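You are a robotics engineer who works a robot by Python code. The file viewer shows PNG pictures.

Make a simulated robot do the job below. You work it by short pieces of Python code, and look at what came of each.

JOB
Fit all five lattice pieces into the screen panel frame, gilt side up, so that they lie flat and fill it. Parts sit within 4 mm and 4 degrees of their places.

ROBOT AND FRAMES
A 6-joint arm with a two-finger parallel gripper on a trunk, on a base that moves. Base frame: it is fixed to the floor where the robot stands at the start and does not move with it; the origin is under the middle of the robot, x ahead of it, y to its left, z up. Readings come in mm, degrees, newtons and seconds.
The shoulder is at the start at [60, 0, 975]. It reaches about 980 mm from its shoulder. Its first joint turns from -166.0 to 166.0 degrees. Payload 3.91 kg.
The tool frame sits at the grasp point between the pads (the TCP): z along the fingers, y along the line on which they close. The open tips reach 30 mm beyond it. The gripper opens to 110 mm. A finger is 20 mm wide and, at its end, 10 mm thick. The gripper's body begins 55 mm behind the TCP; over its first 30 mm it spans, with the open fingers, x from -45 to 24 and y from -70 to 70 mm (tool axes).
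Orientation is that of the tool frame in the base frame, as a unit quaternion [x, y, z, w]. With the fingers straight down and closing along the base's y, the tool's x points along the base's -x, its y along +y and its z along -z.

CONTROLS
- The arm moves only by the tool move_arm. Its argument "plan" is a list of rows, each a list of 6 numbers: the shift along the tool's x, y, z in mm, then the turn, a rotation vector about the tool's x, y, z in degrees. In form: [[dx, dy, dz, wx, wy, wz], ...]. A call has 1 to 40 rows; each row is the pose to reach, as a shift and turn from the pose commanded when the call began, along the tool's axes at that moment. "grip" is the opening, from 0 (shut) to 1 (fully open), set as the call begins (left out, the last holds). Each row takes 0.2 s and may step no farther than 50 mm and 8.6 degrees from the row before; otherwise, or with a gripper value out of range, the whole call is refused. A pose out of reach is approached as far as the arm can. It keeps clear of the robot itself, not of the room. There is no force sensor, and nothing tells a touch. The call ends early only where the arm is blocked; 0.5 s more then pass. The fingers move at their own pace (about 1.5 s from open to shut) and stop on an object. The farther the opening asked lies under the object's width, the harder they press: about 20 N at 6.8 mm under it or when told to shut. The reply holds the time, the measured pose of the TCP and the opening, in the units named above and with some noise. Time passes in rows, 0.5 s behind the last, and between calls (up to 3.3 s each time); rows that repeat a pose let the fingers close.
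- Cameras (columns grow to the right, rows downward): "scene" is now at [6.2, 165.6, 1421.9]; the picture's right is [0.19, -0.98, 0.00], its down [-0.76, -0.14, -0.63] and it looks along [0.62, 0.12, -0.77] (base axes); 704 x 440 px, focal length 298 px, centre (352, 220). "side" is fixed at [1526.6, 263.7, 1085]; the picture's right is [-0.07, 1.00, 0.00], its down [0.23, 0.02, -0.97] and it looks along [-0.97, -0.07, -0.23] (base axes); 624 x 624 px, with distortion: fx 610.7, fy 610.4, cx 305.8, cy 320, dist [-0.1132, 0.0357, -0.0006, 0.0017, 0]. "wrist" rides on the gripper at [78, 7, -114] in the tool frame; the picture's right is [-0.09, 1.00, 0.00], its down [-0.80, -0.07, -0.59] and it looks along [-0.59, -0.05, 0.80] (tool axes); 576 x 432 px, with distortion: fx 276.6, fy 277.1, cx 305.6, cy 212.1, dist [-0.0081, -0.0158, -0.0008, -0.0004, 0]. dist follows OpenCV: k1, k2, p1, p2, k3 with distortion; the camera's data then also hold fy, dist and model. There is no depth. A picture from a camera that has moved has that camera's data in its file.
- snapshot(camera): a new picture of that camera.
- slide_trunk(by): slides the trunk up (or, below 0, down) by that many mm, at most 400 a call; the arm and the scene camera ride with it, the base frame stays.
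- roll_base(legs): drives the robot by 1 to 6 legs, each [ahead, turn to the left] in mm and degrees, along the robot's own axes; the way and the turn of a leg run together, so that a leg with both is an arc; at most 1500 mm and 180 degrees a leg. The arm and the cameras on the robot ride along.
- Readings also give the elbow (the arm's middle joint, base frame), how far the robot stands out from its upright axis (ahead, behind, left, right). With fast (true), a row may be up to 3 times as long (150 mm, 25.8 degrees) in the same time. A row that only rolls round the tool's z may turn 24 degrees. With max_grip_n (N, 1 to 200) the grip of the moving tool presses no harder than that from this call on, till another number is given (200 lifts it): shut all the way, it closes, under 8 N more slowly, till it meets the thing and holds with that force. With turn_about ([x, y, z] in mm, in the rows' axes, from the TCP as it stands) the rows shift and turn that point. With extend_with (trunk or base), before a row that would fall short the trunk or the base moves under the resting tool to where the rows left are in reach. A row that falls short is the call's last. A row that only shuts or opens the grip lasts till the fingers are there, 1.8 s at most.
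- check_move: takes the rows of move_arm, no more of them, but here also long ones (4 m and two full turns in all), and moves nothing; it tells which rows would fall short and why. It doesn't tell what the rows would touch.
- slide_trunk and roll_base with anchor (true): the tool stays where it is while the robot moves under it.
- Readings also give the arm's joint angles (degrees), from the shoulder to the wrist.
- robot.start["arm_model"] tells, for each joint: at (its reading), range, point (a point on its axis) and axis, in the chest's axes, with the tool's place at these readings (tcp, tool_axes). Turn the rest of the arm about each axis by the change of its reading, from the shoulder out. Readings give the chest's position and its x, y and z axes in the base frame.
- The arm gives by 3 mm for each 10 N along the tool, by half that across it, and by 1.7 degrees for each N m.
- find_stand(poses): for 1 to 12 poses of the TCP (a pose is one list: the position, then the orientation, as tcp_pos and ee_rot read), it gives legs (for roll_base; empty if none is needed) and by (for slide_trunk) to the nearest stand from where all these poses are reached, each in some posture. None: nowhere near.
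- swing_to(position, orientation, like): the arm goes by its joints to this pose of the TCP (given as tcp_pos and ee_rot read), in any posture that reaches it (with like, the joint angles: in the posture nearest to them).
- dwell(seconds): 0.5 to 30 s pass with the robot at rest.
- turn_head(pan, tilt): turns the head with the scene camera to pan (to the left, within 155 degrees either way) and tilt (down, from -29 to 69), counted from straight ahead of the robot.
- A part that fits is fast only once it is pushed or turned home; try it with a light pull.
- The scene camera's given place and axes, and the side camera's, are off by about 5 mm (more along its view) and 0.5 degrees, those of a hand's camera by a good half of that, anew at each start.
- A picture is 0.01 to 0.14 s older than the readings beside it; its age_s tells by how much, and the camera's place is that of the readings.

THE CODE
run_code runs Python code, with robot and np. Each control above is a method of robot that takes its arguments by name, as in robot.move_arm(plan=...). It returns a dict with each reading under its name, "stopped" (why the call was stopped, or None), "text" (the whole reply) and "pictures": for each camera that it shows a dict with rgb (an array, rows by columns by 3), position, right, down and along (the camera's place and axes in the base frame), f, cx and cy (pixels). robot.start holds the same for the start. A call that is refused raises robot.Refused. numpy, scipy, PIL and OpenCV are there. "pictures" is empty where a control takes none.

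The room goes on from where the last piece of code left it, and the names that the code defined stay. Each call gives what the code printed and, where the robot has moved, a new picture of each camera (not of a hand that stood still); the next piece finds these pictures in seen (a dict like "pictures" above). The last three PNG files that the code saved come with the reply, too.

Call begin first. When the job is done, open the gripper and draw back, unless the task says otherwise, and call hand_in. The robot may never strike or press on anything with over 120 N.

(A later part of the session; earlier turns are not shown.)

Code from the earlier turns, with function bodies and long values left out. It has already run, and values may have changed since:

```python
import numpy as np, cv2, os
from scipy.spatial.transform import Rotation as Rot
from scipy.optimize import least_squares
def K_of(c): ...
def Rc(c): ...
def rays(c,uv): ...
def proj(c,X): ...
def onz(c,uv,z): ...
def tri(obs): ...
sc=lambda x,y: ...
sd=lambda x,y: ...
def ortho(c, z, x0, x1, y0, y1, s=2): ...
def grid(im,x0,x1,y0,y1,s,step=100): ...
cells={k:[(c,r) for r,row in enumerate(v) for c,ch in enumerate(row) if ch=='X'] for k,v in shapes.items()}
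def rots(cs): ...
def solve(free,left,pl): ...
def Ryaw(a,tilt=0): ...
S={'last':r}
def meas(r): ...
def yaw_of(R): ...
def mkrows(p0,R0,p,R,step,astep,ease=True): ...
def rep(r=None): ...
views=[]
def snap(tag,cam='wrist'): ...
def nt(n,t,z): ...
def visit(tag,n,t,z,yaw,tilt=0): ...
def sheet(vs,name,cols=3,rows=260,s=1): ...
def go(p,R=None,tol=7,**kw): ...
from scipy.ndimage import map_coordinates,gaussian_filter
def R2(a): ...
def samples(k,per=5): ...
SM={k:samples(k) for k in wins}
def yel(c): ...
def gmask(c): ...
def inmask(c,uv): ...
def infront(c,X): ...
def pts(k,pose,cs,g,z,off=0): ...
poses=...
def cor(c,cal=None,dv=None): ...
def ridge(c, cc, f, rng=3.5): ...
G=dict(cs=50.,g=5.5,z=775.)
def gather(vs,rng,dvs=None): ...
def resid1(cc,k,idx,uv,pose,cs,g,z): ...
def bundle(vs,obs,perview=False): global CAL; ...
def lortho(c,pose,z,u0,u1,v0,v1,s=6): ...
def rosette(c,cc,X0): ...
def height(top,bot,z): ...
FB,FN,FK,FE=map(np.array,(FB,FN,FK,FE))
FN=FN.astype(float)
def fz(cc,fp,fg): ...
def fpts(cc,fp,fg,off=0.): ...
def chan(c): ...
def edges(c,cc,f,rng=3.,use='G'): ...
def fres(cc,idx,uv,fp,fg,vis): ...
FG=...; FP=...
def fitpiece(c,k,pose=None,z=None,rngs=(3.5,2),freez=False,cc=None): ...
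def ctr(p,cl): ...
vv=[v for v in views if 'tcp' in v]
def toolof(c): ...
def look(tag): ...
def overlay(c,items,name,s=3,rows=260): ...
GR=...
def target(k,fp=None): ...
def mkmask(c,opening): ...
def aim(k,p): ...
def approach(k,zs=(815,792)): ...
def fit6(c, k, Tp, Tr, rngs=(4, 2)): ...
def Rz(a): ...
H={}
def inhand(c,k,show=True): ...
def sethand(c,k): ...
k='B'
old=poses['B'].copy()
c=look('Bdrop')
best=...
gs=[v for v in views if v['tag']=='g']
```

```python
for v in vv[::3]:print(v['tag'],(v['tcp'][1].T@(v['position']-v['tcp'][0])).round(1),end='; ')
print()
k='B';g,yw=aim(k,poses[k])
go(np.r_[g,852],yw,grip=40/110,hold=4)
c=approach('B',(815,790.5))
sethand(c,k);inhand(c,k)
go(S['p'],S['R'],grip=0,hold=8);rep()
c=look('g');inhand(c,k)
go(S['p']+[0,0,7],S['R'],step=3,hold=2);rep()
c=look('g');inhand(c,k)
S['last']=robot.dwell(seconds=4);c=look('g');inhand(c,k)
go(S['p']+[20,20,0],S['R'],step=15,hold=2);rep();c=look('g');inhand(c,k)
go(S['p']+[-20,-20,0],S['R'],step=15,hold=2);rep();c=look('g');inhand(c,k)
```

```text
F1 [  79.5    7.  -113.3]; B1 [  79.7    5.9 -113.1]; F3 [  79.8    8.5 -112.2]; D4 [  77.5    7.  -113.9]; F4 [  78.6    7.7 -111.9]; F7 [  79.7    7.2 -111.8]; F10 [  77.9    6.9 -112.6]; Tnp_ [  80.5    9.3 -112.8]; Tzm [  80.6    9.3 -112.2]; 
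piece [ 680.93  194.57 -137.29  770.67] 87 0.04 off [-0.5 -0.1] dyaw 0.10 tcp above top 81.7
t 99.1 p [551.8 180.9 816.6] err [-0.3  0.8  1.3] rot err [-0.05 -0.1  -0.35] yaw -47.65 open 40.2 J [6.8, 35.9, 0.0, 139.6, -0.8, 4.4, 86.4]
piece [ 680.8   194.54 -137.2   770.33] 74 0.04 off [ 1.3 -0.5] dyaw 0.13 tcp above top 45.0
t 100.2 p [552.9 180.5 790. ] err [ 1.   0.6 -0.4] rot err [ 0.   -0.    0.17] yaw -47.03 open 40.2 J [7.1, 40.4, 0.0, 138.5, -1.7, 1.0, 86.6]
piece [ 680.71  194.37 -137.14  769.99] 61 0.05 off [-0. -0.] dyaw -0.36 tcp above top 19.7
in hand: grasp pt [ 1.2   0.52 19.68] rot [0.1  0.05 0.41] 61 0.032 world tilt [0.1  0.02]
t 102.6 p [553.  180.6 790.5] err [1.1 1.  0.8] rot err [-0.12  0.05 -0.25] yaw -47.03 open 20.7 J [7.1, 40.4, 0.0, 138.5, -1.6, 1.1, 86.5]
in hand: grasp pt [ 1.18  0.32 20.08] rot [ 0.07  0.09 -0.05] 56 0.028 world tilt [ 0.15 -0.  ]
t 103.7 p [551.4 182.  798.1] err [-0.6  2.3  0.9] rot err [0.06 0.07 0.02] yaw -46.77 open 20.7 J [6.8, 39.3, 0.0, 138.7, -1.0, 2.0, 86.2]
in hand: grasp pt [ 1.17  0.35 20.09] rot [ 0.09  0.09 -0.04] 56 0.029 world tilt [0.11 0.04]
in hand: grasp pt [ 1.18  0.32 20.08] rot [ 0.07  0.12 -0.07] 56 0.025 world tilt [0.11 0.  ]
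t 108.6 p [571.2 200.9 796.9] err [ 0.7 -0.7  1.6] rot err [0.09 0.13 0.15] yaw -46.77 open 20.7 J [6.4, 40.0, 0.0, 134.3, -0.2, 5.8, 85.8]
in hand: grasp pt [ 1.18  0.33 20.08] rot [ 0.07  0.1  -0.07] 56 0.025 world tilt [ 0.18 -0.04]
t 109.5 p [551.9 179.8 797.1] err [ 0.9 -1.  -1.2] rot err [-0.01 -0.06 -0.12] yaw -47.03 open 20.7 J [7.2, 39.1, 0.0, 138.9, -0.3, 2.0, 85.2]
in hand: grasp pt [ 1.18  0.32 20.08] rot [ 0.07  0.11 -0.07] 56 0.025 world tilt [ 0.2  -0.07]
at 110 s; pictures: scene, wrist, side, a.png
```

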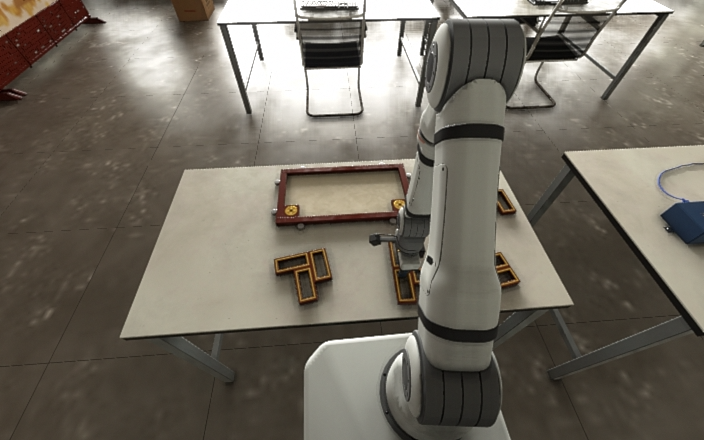

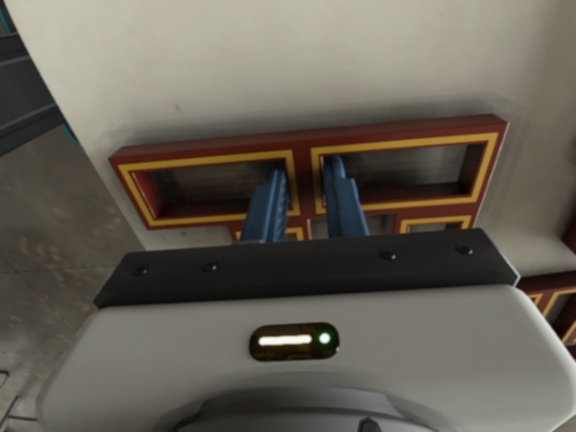

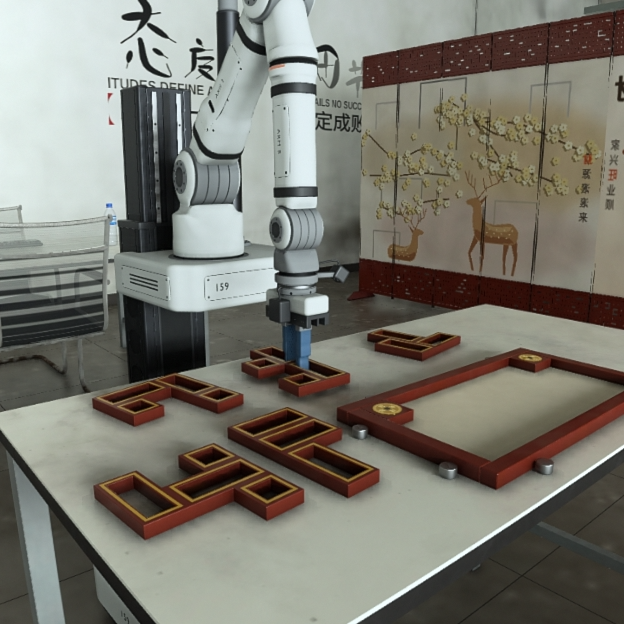

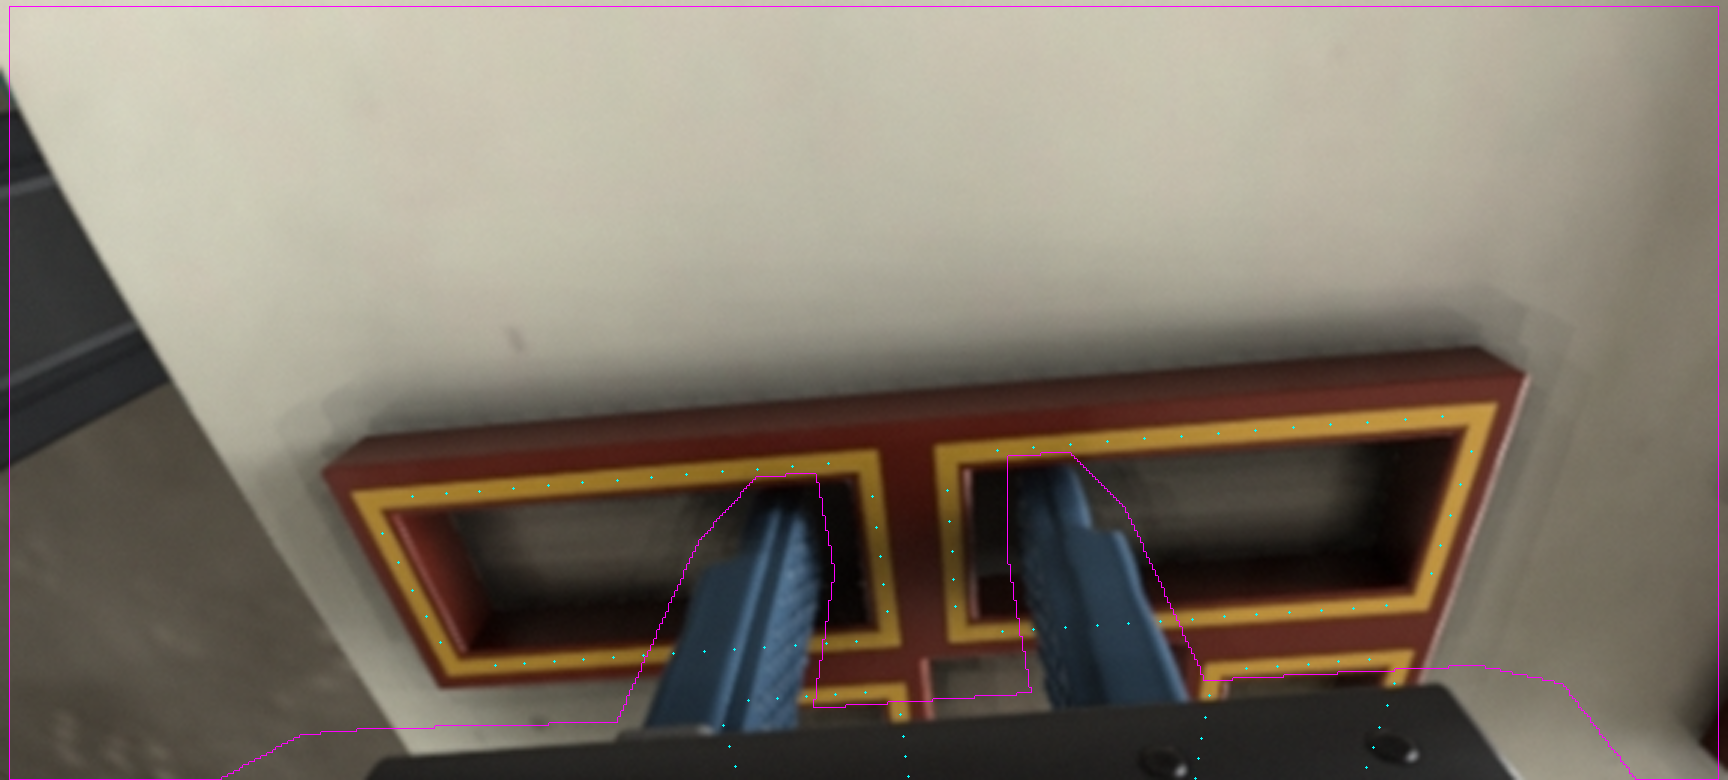

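```python
def tool_for(Tp,Tr):
    R=Tr@H['R'].T;return Tp-R@H['p'],R
def piece_goal(k,ztop,fp=None):
    t=target(k,fp);return np.r_[t[:2],ztop],Rz(t[2])
def holding():
    assert S['last']['opening']>15,'lost it'
go(np.r_[S['p'][:2],825],S['R'],step=6,hold=1);rep();holding()
p,R=tool_for(*piece_goal(k,805))
go(p,R,step=18,astep=5,hold=2);rep();holding()
S['last']=robot.dwell(seconds=1)
c=look('hB');inhand(c,k)
cc=cor(c);X=fpts(cc,FP,FG);X=X[infront(cc,X)]
overlay(c,[(proj(cc,X),(0,255,255))],'a.png');
```

```text
t 110.9 p [551.2 180.5 824.5] err [-1.4  0.6 -0.5] rot err [-0.03 -0.07  0.09] yaw -46.92 open 20.7 J [7.2, 34.3, 0.0, 139.8, -0.1, 5.9, 84.9]
t 115.2 p [585.9 487.7 825.8] err [-1.8  1.4  0.7] rot err [ 0.23  0.06 -0.09] yaw 43.94 open 20.7 J [-14.7, 51.6, 0.0, 91.4, 0.3, 36.7, 15.5]
in hand: grasp pt [ 1.24  0.31 20.08] rot [ 0.06  0.1  -0.1 ] 56 0.031 world tilt [-0.02 -0.22]
at 116 s; pictures: scene, wrist, side, a.png
```

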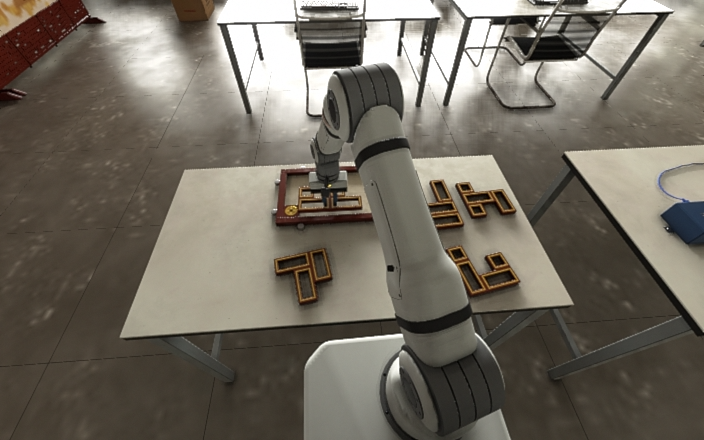

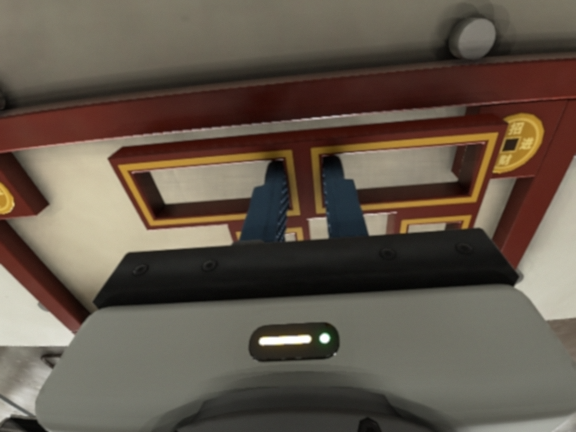

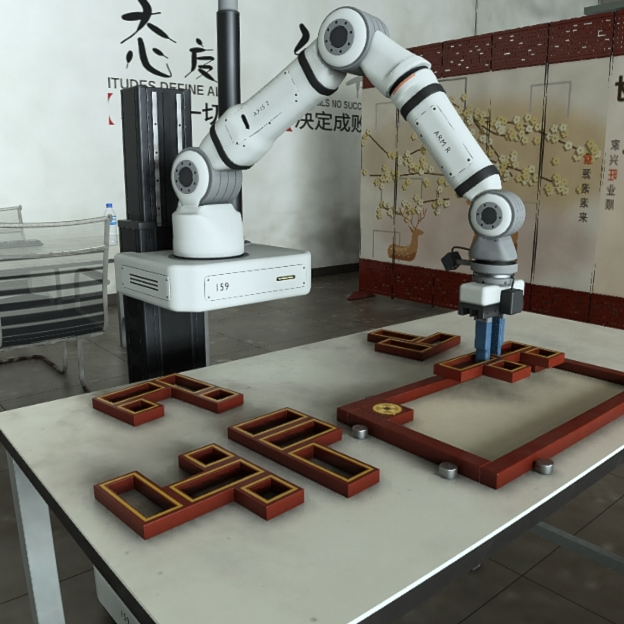

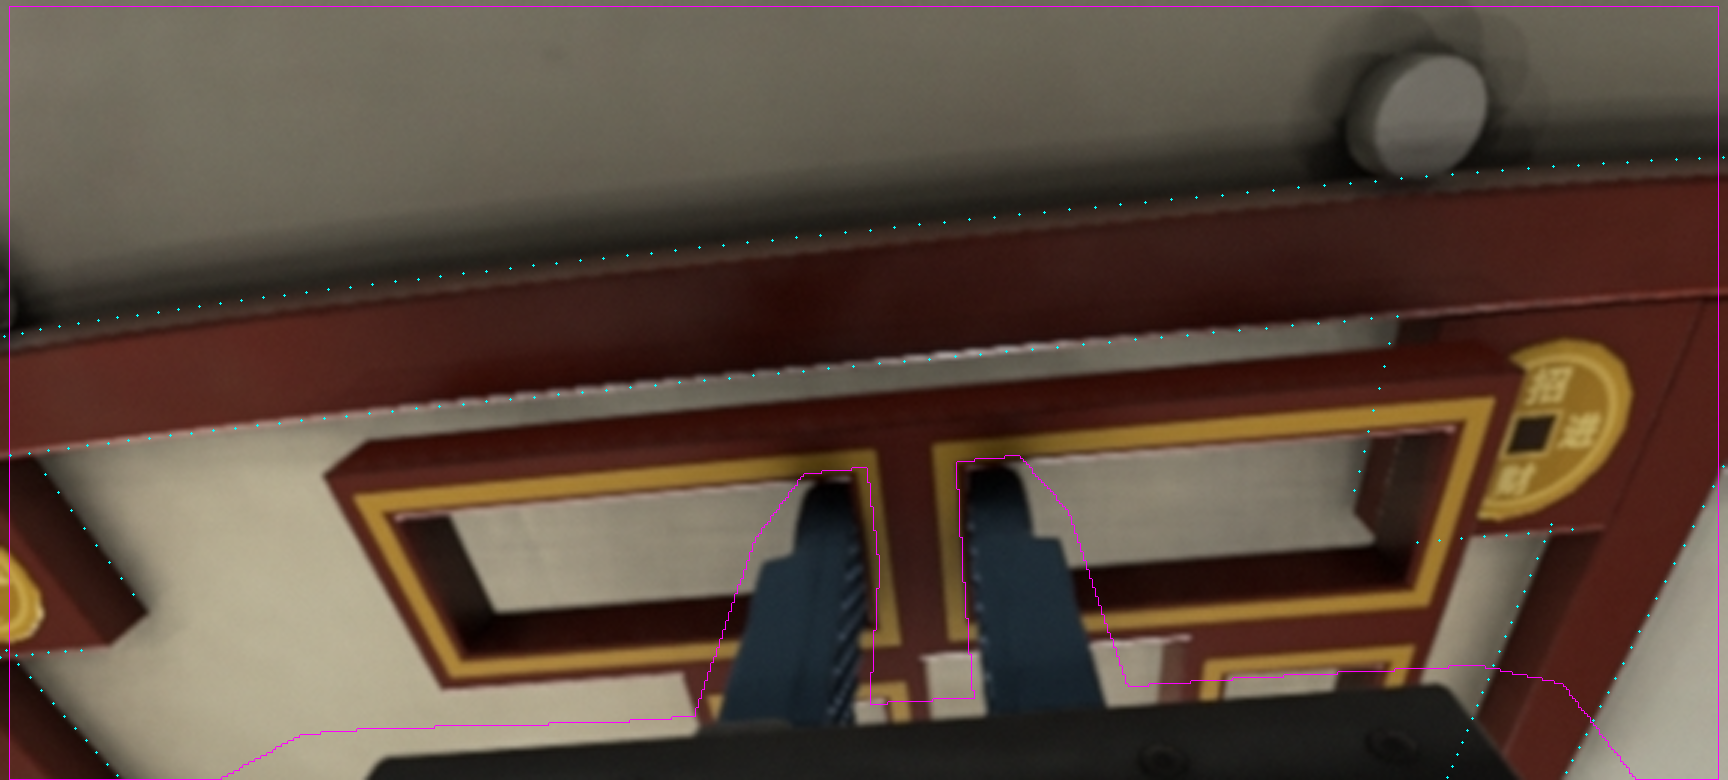

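```python
RA=np.linspace(0,2*np.pi,48,endpoint=False);RD=np.c_[np.cos(RA),np.sin(RA)];RD=np.r_[RD,RD];RC=np.r_[np.tile([26.,-182],(48,1)),np.tile([390.,-182],(48,1))]
RG=np.array([20.1,775.6])
def rpts(fp,rg,off=0.):
    xy=(RC+RD*(rg[0]+off))@R2(fp[2]).T+fp[:2];return np.c_[xy,np.full(96,rg[1])]
def redges(c,cc,fp,rg,rng):
    st=.2;offs=np.arange(-rng-2,rng+2.01,st);Y=chan(c)[0];Yl=yel(c);X0=rpts(fp,rg);m=infront(cc,X0)&(np.linalg.norm(X0-cc['position'],axis=1)<420);ok=m.copy();pr=[];py=[]
    for o in offs:
        uv=proj(cc,rpts(fp,rg,o));uv[~ok]=-5;m&=inmask(c,uv);pr.append(map_coordinates(Y,uv.T[::-1],order=1,mode='nearest'));py.append(map_coordinates(Yl,uv.T[::-1],order=1,mode='nearest'))
    pr=np.array(pr).T;py=np.array(py).T;idx=[];oo=np.zeros(96)
    for i in np.where(m)[0]:
        p=py[i]
        if p[:6].mean()<35 or p[-4:].mean()>22: continue
        h=(p[:10].mean()+p[-4:].mean())/2;j=np.where(p>h)[0][-1]
        if j>=len(p)-1: continue
        oo[i]=offs[j]+st*(p[j]-h)/(p[j]-p[j+1]);idx.append(i)
    idx=np.array(idx,int);return idx,proj(cc,rpts(fp,rg,oo[:,None]))[idx]
def rres(cc,idx,uv,fp,rg):
    if len(idx)==0:return np.zeros(0)
    L=(onz(cc,uv,rg[1])[:,:2]-fp[:2])@R2(fp[2]);return np.linalg.norm(L-RC[idx],axis=1)-rg[0]
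_fres=fres
def fres(cc,idx,uv,fp,fg,vis): return _fres(cc,idx,uv,fp,fg,vis) if len(idx) else np.zeros(0)
def fw(idx,vis): return np.where(vis[idx],np.where(FE[idx]==2,.1,.35),1.)
V={v['tag']:v for v in views}
fv=[V[t] for t in ['F1','F2','F3','F4','F5','F8','F9','F10','D3','D4','D5','DE','Ttp','Tzm']]
dv=np.zeros((len(fv),6));FP0=FP.copy();pp=np.r_[poses['D'],poses['E']]
for rng in (4,2):
    fo=[]
    for v,d in zip(fv,dv):
        cc=cor(v,dv=d);idx,uv=edges(v,cc,lambda o:fpts(cc,FP,FG,o),rng);ri,ru=redges(v,cc,FP,RG,rng);po=[]
        for j,kk in enumerate('DE'):
            i2,u2=ridge(v,cc,lambda o:pts(kk,pp[3*j:3*j+3],52,G['g'],G['z'],o),rng)
            if len(i2)>25:po.append((j,kk,i2,u2))
        fo.append((idx,uv,fz(cc,FP,FG)[0],ri,ru,po))
    def F(x):
        out=[]
        for i,(v,o) in enumerate(zip(fv,fo)):
            cc=cor(v,dv=x[17+6*i:23+6*i]);out+=[fres(cc,o[0],o[1],x[:3],x[3:9],o[2])*fw(o[0],o[2]),rres(cc,o[3],o[4],x[:3],x[9:11])]
            for j,kk,i2,u2 in o[5]:out.append(resid1(cc,kk,i2,u2,x[11+3*j:14+3*j],52,G['g'],G['z']))
        out.append((x[17:].reshape(-1,6)/np.array([.8,.8,.6,.08,.08,.12])).ravel()*.4);return np.concatenate(out)
    s=least_squares(F,np.r_[FP,FG,RG,pp,dv.ravel()],loss='soft_l1',f_scale=.3);FP=s.x[:3];FG=s.x[3:9];RG=s.x[9:11];pp=s.x[11:17];dv=s.x[17:].reshape(-1,6)
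    print(FP.round(2),FG.round(2),RG.round(2),np.median(abs(s.fun)))
for v,d,o in zip(fv,dv,fo):
    cc=cor(v,dv=d);rr=fres(cc,o[0],o[1],FP,FG,o[2])
    print(v['tag'],len(o[0]),len(o[3]),d.round(2),{int(e):('b' if o[2][FE==e][0] else 't')+'%.1f'%np.median(rr[FE[o[0]]==e]) for e in set(FE[o[0]])},np.std(rres(cc,o[3],o[4],FP,RG)).round(2) if len(o[3]) else '')
```

```text
[607.25 725.41 -45.82] [ -1.08  -1.04  22.31 773.61 757.1  755.24] [ 20.23 774.75] 0.1031313651082657
[607.49 725.45 -45.85] [ -1.5   -1.33  21.86 774.33 756.59 754.2 ] [ 20.2  774.84] 0.09178628567737857
F1 269 96 [-2.1  -2.   -0.37  0.44 -0.09  0.03] {0: 'b-0.9', 1: 'b-0.8', 2: 'b-1.3', 3: 't-0.3', 4: 'b-0.5', 5: 't0.3', 6: 'b-0.7', 7: 't-0.4', 8: 't0.0', 9: 't-0.1', 10: 't-0.1', 11: 't0.1'} 0.33
F2 144 48 [-2.09 -1.91  0.18 -0.1   0.05  0.15] {0: 'b0.2', 3: 't-0.2', 4: 'b-0.5', 5: 't-0.4', 8: 't-0.0', 11: 'b-0.4'} 0.26
F3 94 48 [ 0.46 -0.32 -0.49  0.    0.07 -0.11] {1: 'b0.7', 2: 'b-0.7', 3: 't-0.1', 6: 't0.6', 7: 't-0.8', 9: 't0.0', 11: 'b-0.2'} 0.24
F4 147 30 [-2.53  0.55  2.44  0.25 -0.04  0.06] {1: 'b-0.9', 2: 'b1.7', 3: 'b0.7', 6: 'b-1.1', 7: 'b0.4', 10: 't0.0', 11: 't0.1'} 0.15
F5 117 0 [-0.61  1.96  1.    0.01 -0.    0.06] {1: 'b-0.2', 2: 'b1.7', 3: 'b-0.0', 6: 'b-0.0', 7: 'b-0.3', 10: 't0.0', 11: 't0.0'} 
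F8 104 21 [-0.62  0.36  1.82  0.1   0.01  0.05] {0: 'b-0.4', 2: 'b2.3', 3: 'b0.2', 4: 'b0.1', 10: 't0.0', 11: 't0.0'} 0.13
F9 172 51 [ 1.01  9.46 -1.16 -1.02  0.08 -0.29] {0: 'b-1.0', 1: 'b-0.3', 2: 't0.2', 3: 'b1.7', 6: 'b0.0', 7: 'b0.2', 8: 't0.2', 9: 't0.3', 10: 'b2.9', 11: 't-0.0'} 0.54
F10 93 0 [ 2.46  2.09 -1.53 -0.45 -0.02 -0.57] {1: 'b0.3', 2: 't1.0', 6: 'b1.2', 7: 'b1.3', 9: 't0.1', 10: 't2.4'} 
D3 93 26 [ 0.5  -0.12 -0.57  0.19  0.01 -0.13] {1: 't0.1', 2: 'b0.3', 6: 't0.3', 9: 'b-0.2', 10: 't-0.2', 11: 't-0.1'} 0.23
D4 85 0 [ 0.59 -0.53  1.11  0.2   0.01 -0.18] {1: 't0.1', 2: 'b0.5', 9: 'b0.0', 10: 't-0.1', 11: 't-0.2'} 
D5 26 48 [-0.25  0.11  0.52 -0.03  0.01 -0.05] {1: 't0.1', 6: 't0.3', 7: 't-0.1', 9: 'b-0.1', 11: 'b1.5'} 0.17
DE 51 29 [ 0.31 -0.48  1.24  0.08  0.03  0.02] {1: 't-0.1', 9: 'b-0.3', 7: 't0.0'} 0.22
Ttp 31 42 [-0.23  0.23  0.64  0.01 -0.   -0.03] {3: 't-0.1', 6: 't0.2', 7: 't-0.2', 9: 'b0.2', 11: 'b-1.5'} 0.17
Tzm 32 41 [ 0.93 -0.73  0.93  0.01  0.02  0.02] {9: 'b0.3', 3: 't-0.0', 6: 't0.2', 7: 't-0.2'} 0.2
at 116 s; pictures: none, as the robot has not moved
```

```python
FP=FP0.copy()
def boost(im,g=.6): return (255*(im/255.)**g).astype(np.uint8)
ims=[]
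for tg,(u0,v1) in [('F9',(-30,30)),('F10',(346,30)),('D3',(346,30)),('F2',(-30,-140)),('F3',(346,-140)),('Ttp',(346,-140))]:
    cc=cor(V[tg]);s=6;im=boost(lortho(cc,FP,775,u0,u0+100,v1-100,v1,s))
    for a in range(9):
        for b in range(5): cv2.drawMarker(im,(int((a*52-u0)*s),int((v1+b*52)*s)),(0,255,255),0,14)
    ims.append(im);print(tg,((cc['position'][:2]-FP[:2])@R2(FP[2])).round(),cc['position'][2].round())
sheet(ims,'a.png',3)
```

```text
F9 [201.  24.] 1035.0
F10 [361.  12.] 966.0
D3 [580. -84.] 1014.0
F2 [  75. -231.] 1005.0
F3 [ 376. -231.] 1003.0
Ttp [ 529. -301.] 1014.0
at 116 s; pictures: a.png
```

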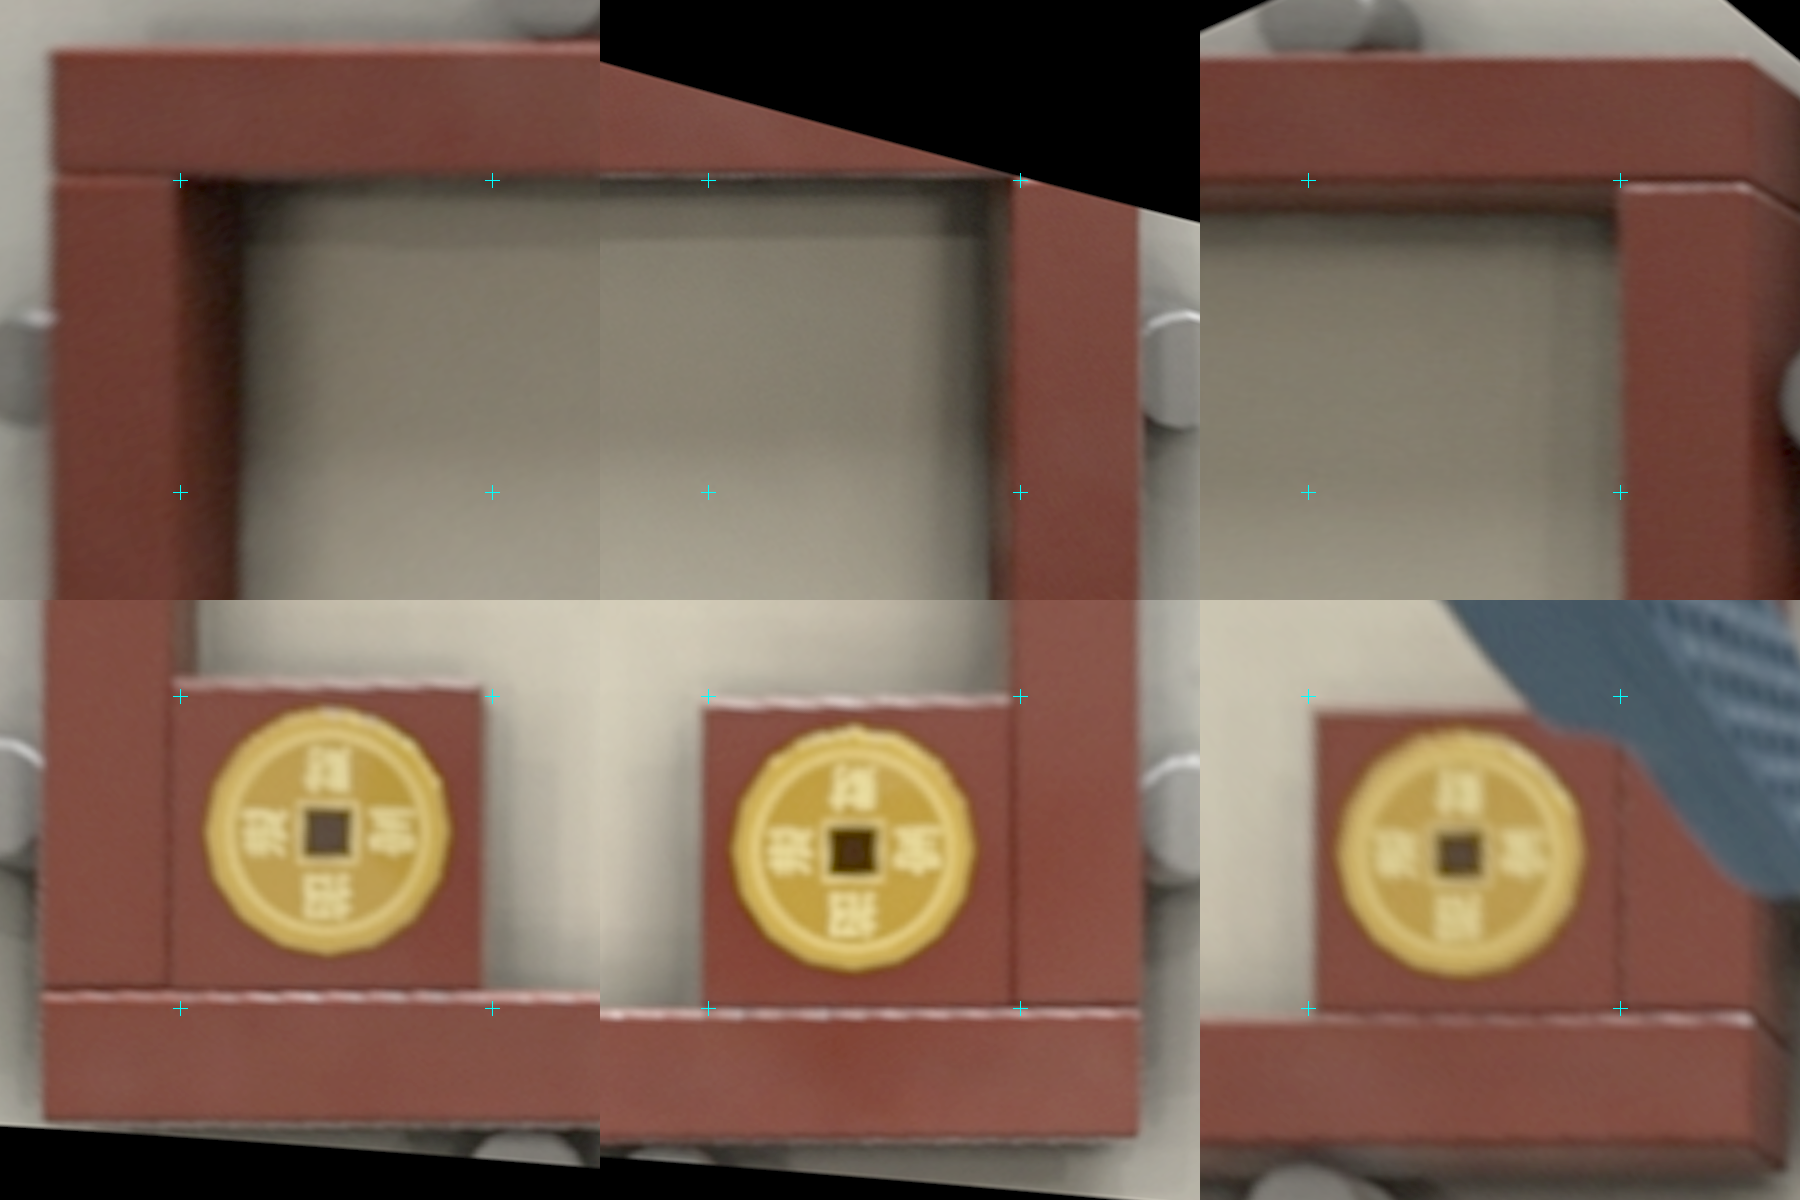

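```python
FG=np.array([-0.2,-0.8,21.6,775.]);RG=np.array([20.2,775.3])
def fpts(fp,fg,off=0.):
    xy=(FB+FN*(fg[FK][:,None]+off))@R2(fp[2]).T+fp[:2];return np.c_[xy,np.full(len(xy),fg[3])]
def Qof(c):
    if 'Q' not in c: im=c['rgb'].astype(float);c['Q']=gaussian_filter(im[...,0]-1.06*im[...,1],.4)
    return c['Q']
def edges(c,cc,fp,fg,rng):
    st=.2;offs=np.arange(-rng-3,rng+3.01,st);Q=Qof(c);X0=fpts(fp,fg)
    m=infront(cc,X0)&(np.linalg.norm(X0-cc['position'],axis=1)<420);ok=m.copy();pq=[]
    cl=(cc['position'][:2]-fp[:2])@R2(fp[2]);wv=((cl-FB-FN*fg[FK][:,None])*FN).sum(1)*15/(cc['position'][2]-fg[3]+15)
    m&=(wv<0)|(wv>4)
    for o in offs:
        uv=proj(cc,fpts(fp,fg,o));uv[~ok]=-5;m&=inmask(c,uv);pq.append(map_coordinates(Q,uv.T[::-1],order=1,mode='nearest'))
    pq=np.array(pq).T;idx=[];oo=np.zeros(len(X0))
    for i in np.where(m)[0]:
        p=pq[i];g=-np.gradient(gaussian_filter(p,3));j=15+np.argmax(g[15:-15])
        hi=p[j-15:j-8].mean();lo=p[j+9:j+16].mean()
        if hi<18 or lo>(.5 if wv[i]>0 else .25)*hi or hi-lo<14: continue
        w=np.clip((p[j-9:j+10]-lo)/(hi-lo),-.1,1.1);oo[i]=offs[j-9]-st/2+w.sum()*st;idx.append(i)
    idx=np.array(idx,int);return idx,proj(cc,fpts(fp,fg,oo[:,None]))[idx],wv[idx]>0
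def fres(cc,idx,uv,fp,fg):
    if len(idx)==0:return np.zeros(0)
    L=(onz(cc,uv,fg[3])[:,:2]-fp[:2])@R2(fp[2]);return ((L-FB[idx])*FN[idx]).sum(1)-fg[FK[idx]]
dv=np.zeros((len(fv),6));pp=np.r_[poses['D'],poses['E']]
for rng in (4,2):
    fo=[]
    for v,d in zip(fv,dv):
        cc=cor(v,dv=d);idx,uv,vis=edges(v,cc,FP,FG,rng);ri,ru=redges(v,cc,FP,RG,rng);po=[]
        for j,kk in enumerate('DE'):
            i2,u2=ridge(v,cc,lambda o:pts(kk,pp[3*j:3*j+3],52,G['g'],G['z'],o),rng)
            if len(i2)>25:po.append((j,kk,i2,u2))
        fo.append((idx,uv,vis,ri,ru,po))
    def F(x):
        out=[]
        for i,(v,o) in enumerate(zip(fv,fo)):
            cc=cor(v,dv=x[15+6*i:21+6*i]);out+=[fres(cc,o[0],o[1],x[:3],x[3:7])*np.where(o[2],.4,1),rres(cc,o[3],o[4],x[:3],x[7:9])]
            for j,kk,i2,u2 in o[5]:out.append(resid1(cc,kk,i2,u2,x[9+3*j:12+3*j],52,G['g'],G['z']))
        out.append((x[15:].reshape(-1,6)/np.array([.8,.8,.6,.08,.08,.12])).ravel()*.4);return np.concatenate(out)
    s=least_squares(F,np.r_[FP,FG,RG,pp,dv.ravel()],loss='soft_l1',f_scale=.3);FP=s.x[:3];FG=s.x[3:7];RG=s.x[7:9];pp=s.x[9:15];dv=s.x[15:].reshape(-1,6)
    print(FP.round(2),FG.round(2),RG.round(2),np.median(abs(s.fun)))
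for v,d,o in zip(fv,dv,fo):
    cc=cor(v,dv=d);rr=fres(cc,o[0],o[1],FP,FG)
    print(v['tag'],len(o[0]),len(o[3]),d.round(2),{int(e):('v' if o[2][FE[o[0]]==e][0] else 't')+'%.1f'%np.median(rr[FE[o[0]]==e]) for e in set(FE[o[0]])},np.std(rres(cc,o[3],o[4],FP,RG)).round(2) if len(o[3]) else '')
```

```text
[608.48 725.79 -45.92] [-5.9000e-01 -7.0000e-01  2.2080e+01  7.7316e+02] [ 20.21 774.61] 0.06736121092809011
[608.46 725.83 -45.91] [-5.9000e-01 -6.9000e-01  2.2100e+01  7.7309e+02] [ 20.18 774.55] 0.06605882691015097
F1 204 96 [-1.95 -1.55 -0.77  0.38 -0.11  0.01] {3: 't0.1', 5: 't-0.1', 6: 'v-0.1', 7: 't-0.1', 8: 't0.2', 9: 't0.0', 10: 't-0.1', 11: 't-0.0'} 0.16
F2 92 48 [-1.89 -1.99 -0.33 -0.01 -0.01  0.01] {0: 'v0.5', 8: 't0.1', 3: 't0.0', 5: 't-0.2'} 0.15
F3 88 48 [ 0.82 -0.37 -0.17  0.05  0.13 -0.09] {9: 't-0.0', 3: 't0.0', 6: 't0.1', 7: 't-0.6'} 0.16
F4 111 30 [-0.7  -0.7   1.14  0.31  0.04 -0.06] {11: 't-0.0', 2: 'v-0.9', 10: 't-0.2'} 0.17
F5 73 0 [ 0.53  0.42 -0.19  0.11 -0.03 -0.02] {1: 'v-0.0', 2: 'v-0.8', 6: 'v-0.2', 10: 't-0.1', 11: 't-0.0'} 
F8 70 21 [-0.96  1.39  0.62  0.02 -0.06  0.17] {0: 'v0.2', 2: 'v-1.1', 4: 'v0.7', 10: 't-0.1', 11: 't0.0'} 0.09
F9 107 58 [ 0.07 -0.22 -0.29  0.03  0.04 -0.14] {0: 'v0.4', 2: 't0.0', 6: 'v-0.0', 8: 't0.0', 9: 't-0.0', 11: 't-0.2'} 0.34
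F10 100 5 [ 0.1   0.01 -0.07 -0.03  0.01 -0.01] {9: 't0.0', 2: 't0.1', 10: 't0.2'} 0.16
D3 58 25 [ 0.36  0.93 -1.04  0.   -0.01 -0.06] {1: 't-0.0', 2: 'v-0.6', 9: 'v1.6', 10: 't-0.1', 11: 't0.3'} 0.16
D4 72 0 [ 0.5   0.6   0.7   0.04  0.01 -0.09] {11: 't0.1', 1: 't-0.2', 2: 'v-0.6', 10: 't-0.2'} 
D5 25 48 [-0.25  0.49  0.2  -0.06 -0.05 -0.08] {1: 't-0.1', 9: 'v1.1', 6: 't0.3', 7: 't0.0'} 0.12
DE 29 29 [ 0.24 -0.2   1.04  0.08 -0.02 -0.  ] {1: 't-0.1', 7: 't0.0'} 0.2
Ttp 49 42 [-0.15  0.58  0.33 -0.   -0.04 -0.05] {3: 't-0.1', 6: 't0.1', 7: 't-0.1', 9: 'v1.1', 11: 'v-0.3'} 0.09
Tzm 50 41 [ 1.04 -0.39  0.63 -0.01 -0.01  0.  ] {3: 't-0.1', 6: 't0.1', 7: 't-0.1', 9: 'v0.5', 11: 'v-0.2'} 0.11
at 116 s; pictures: none, as the robot has not moved
```

```python
placed={}   # k -> (world pose in the map, ztop)
def maskheld(c,k,Tp,Tr):
    o=dict(c);m=c['mask'].copy();cc=cor(c)
    for a,b in cells[k]:
        X=np.array([((a+i)*52,-(b+j)*52,z) for i in(0,1) for j in(0,1) for z in(0.5,-15)])@Tr.T+Tp
        cv2.fillConvexPoly(m,cv2.convexHull(proj(cc,X).round().astype(np.int32)),0)
    o['mask']=m;return o
def locate(c,d0=None,rngs=(4,2),use=None,wp=1.):
    d=np.zeros(6) if d0 is None else d0.copy();use=list(placed) if use is None else use
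    for rng in rngs:
        cc=cor(c,dv=d);idx,uv,vis=edges(c,cc,FP,FG,rng);ri,ru=redges(c,cc,FP,RG,rng);po=[]
        for kk in use:
            ps,z=placed[kk];i2,u2=ridge(c,cc,lambda o:pts(kk,ps,52,G['g'],z,o),rng)
            if len(i2)>3:po.append((kk,i2,u2))
        def parts(x):
            cc=cor(c,dv=x);return [fres(cc,idx,uv,FP,FG)*np.where(vis,.25,1),rres(cc,ri,ru,FP,RG)]+[wp*resid1(cc,kk,i2,u2,placed[kk][0],52,G['g'],placed[kk][1]) for kk,i2,u2 in po]
        s=least_squares(lambda x:np.concatenate(parts(x)+[x/np.array([2,2,.8,.1,.1,.25])*.3]),d,loss='soft_l1',f_scale=.2);d=s.x
    pr=parts(d);cov=np.linalg.inv(s.jac.T@s.jac)*.3**2
    info='edges '+str({int(e):(int((FE[idx]==e).sum()),round(float(np.median(pr[0][FE[idx]==e])),1)) for e in set(FE[idx])})+' ros %d %.2f '%(len(ri),np.std(pr[1]) if len(ri) else 0)+' '.join('%s %d %.2f'%(q[0],len(q[1]),np.sqrt(np.mean(r_**2))) for q,r_ in zip(po,pr[2:]))
    return d,info,[uv,ru]+[q[2] for q in po],cov
BIAS={k:np.zeros(3) for k in GR}
def goal(k):
    t=target(k);t[:2]+=R2(FP[2])@BIAS[k][:2];return t
def check(k,dwell=.6,save=True,verbose=True):
    if dwell:S['last']=robot.dwell(seconds=dwell)
    holding();c=look('h'+k);Tp,Tr=inhand(c,k,verbose);cm=maskheld(c,k,Tp,Tr)
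    d,info,uvs,cov=locate(cm)
    Rd=Rot.from_rotvec(d[3:],degrees=True).as_matrix();c0=cor(c)['position']
    Tp2=c0+d[:3]+Rd@(Tp-c0);Tr2=Rd@Tr
    gp=np.r_[np.array(GR[k][0])*[52,-52],-7];now=Tp2+Tr2@gp;t=goal(k);want=ctr(t,GR[k][0])
    ang=(np.degrees(np.arctan2(Tr2[1,0],Tr2[0,0]))-t[2]+180)%360-180
    e=(now[:2]-want)@R2(FP[2]);tilt=np.degrees(Tr2[:2,2])
    if verbose:print('   dv',d.round(2),info)
    print('   OFFSET X %.2f Y %.2f ang %.2f top z %.2f tilt %s'%(e[0],e[1],ang,now[2]+7,tilt.round(2)))
    if save:overlay(cm,[(u,(0,255,255)) for u in uvs],'a.png')
    return dict(c=c,now=now,want=want,e=e,ang=ang,z=now[2]+7,Tr=Tr2,Tp=Tp2,t=t)
def step(st,z,gain=1.,stepmm=4,rot=True):
    c=st['c'];dR=Rz(st['t'][2])@st['Tr'].T
    w=Rot.from_matrix(dR).as_rotvec()*(gain if rot else 0);dR=Rot.from_rotvec(w).as_matrix()
    sh=np.r_[(st['want']-st['now'][:2])*gain,z-st['z']]
    arm=c['R']@(H['p']+H['R']@np.r_[np.array(GR[st['k']][0])*[52,-52],-7]) if 'k' in st else c['R']@[0,0,27.]
    return go(c['p']+sh+arm-dR@arm,dR@c['R'],step=stepmm,hold=1)
st=check('B')
step(st,793);st=check('B')
step(st,793);st=check('B')
```

```text
in hand: grasp pt [ 1.24  0.34 20.09] rot [ 0.09  0.09 -0.09] 56 0.032 world tilt [-0.04 -0.21]
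   dv [-0.62 -0.03  0.23 -0.07  0.13  0.02] edges {3: (19, -0.1), 5: (3, 0.2), 7: (5, 0.3), 8: (12, 0.0), 9: (5, 0.0)} ros 37 0.20 
   OFFSET X 0.05 Y -1.72 ang -0.07 top z 804.95 tilt [ 0.09 -0.13]
in hand: grasp pt [ 1.24  0.31 20.08] rot [ 0.07  0.13 -0.1 ] 56 0.03 world tilt [ 0.03 -0.17]
   dv [-1.08 -0.08  0.35  0.01  0.04 -0.12] edges {8: (8, 0.1), 3: (14, -0.0), 5: (5, 0.2), 7: (2, 0.1)} ros 32 0.15 
   OFFSET X -0.28 Y 0.02 ang -0.06 top z 792.19 tilt [ 0.07 -0.17]
in hand: grasp pt [ 1.23  0.32 20.09] rot [ 0.08  0.11 -0.1 ] 56 0.032 world tilt [-0.26  0.28]
   dv [-0.58 -0.25  0.48  0.01  0.04 -0.06] edges {3: (14, -0.1), 5: (5, 0.2), 7: (3, 0.2), 8: (7, 0.0), 9: (1, -0.0)} ros 33 0.18 
   OFFSET X -0.12 Y 0.35 ang -0.07 top z 792.91 tilt [-0.21  0.28]
at 120 s; pictures: scene, wrist, side, a.png
```

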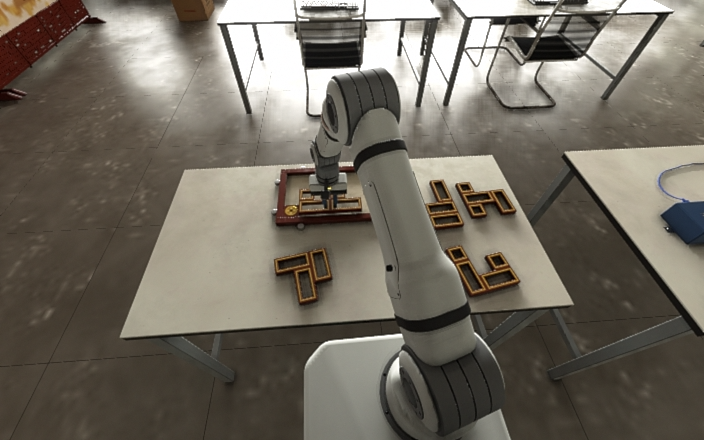

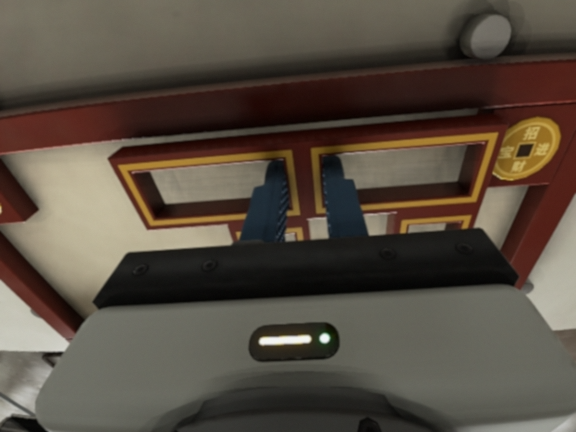

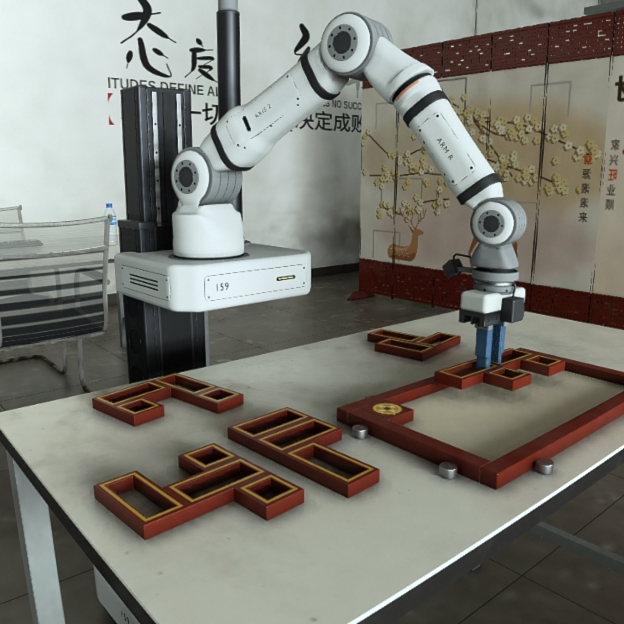

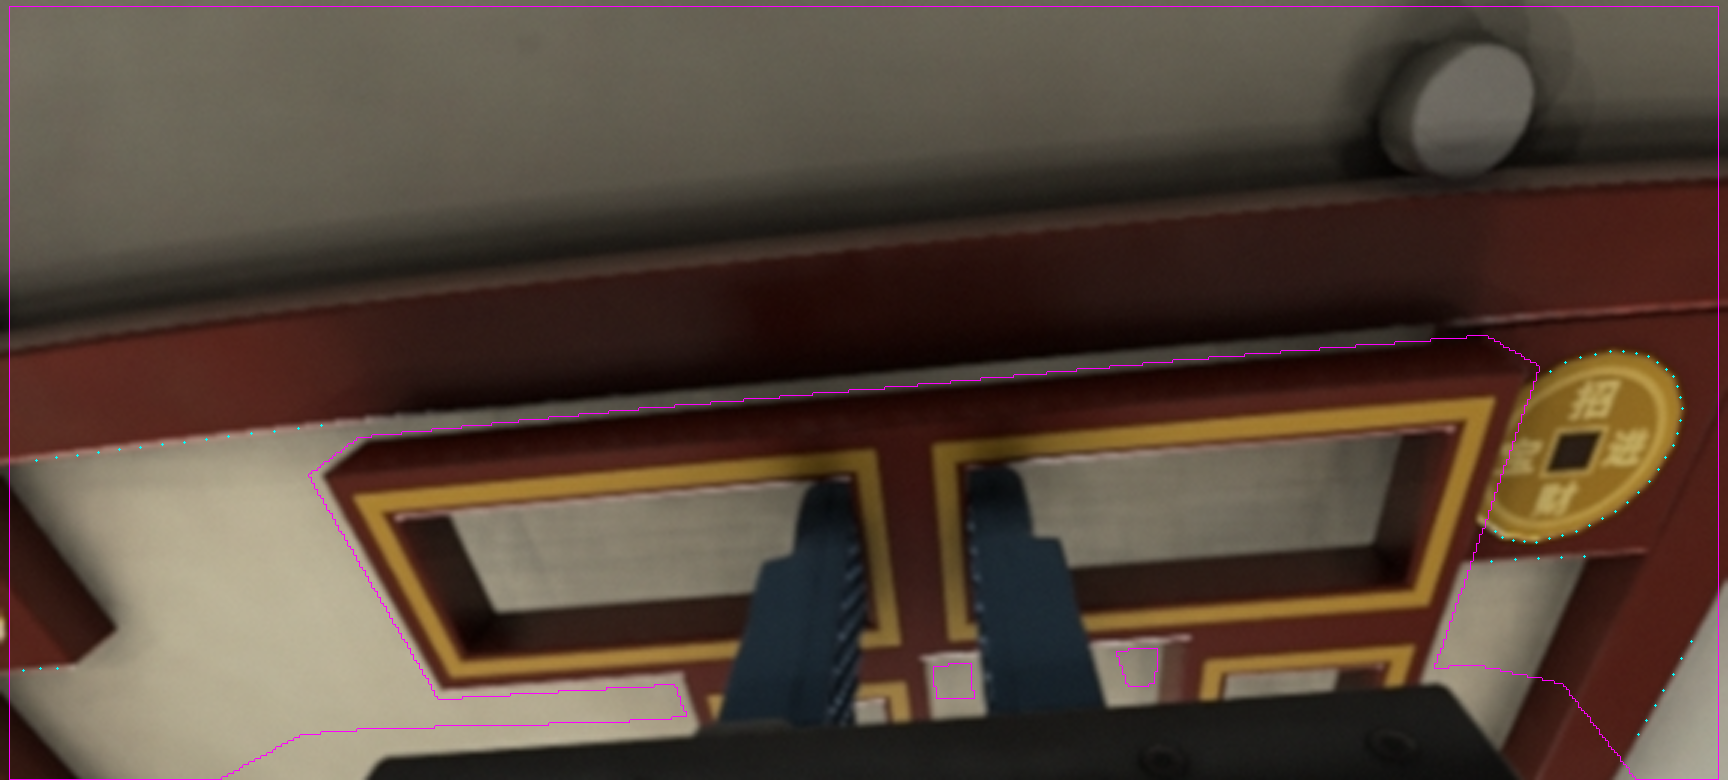

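```python
for z in (789,784,778,774.3):
    step(st,z,gain=.6,stepmm=2.5);st=check('B')
    if np.abs(st['e']).max()>1.3: print('off');break
```

```text
in hand: grasp pt [ 1.24  0.31 20.09] rot [ 0.06  0.1  -0.11] 56 0.03 world tilt [-0.22  0.22]
   dv [-0.69 -1.   -0.   -0.04  0.11 -0.04] edges {8: (7, 0.1), 3: (14, -0.1), 5: (6, 0.1), 7: (2, 0.1)} ros 34 0.15 
   OFFSET X 0.66 Y 0.57 ang -0.01 top z 789.71 tilt [-0.1   0.26]
in hand: grasp pt [ 1.23  0.34 20.09] rot [ 0.09  0.09 -0.1 ] 56 0.031 world tilt [ 0.05 -0.13]
   dv [-0.78 -0.64  1.58 -0.05  0.07 -0.04] edges {8: (5, 0.1), 3: (12, -0.1), 5: (6, 0.1), 7: (1, 0.2)} ros 31 0.14 
   OFFSET X 1.05 Y 0.46 ang -0.03 top z 784.02 tilt [ 0.12 -0.08]
in hand: grasp pt [ 1.23  0.34 20.1 ] rot [ 0.1   0.07 -0.1 ] 56 0.031 world tilt [ 0.1  -0.15]
   dv [-0.53 -1.64  1.56 -0.03  0.03  0.02] edges {8: (4, 0.1), 3: (11, -0.0), 5: (6, 0.3)} ros 32 0.19 
   OFFSET X 1.09 Y 0.07 ang -0.02 top z 778.29 tilt [ 0.13 -0.12]
in hand: grasp pt [ 1.22  0.37 20.07] rot [ 0.21  0.16 -0.13] 56 0.031 world tilt [0.01 0.06]
   dv [-1.37 -0.62  0.51 -0.02  0.03  0.03] edges {8: (2, 0.2), 3: (11, 0.0), 5: (6, 0.2)} ros 35 0.21 
   OFFSET X -0.13 Y -0.71 ang 0.07 top z 775.00 tilt [0.04 0.09]
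at 126 s; pictures: scene, wrist, side, a.png
```

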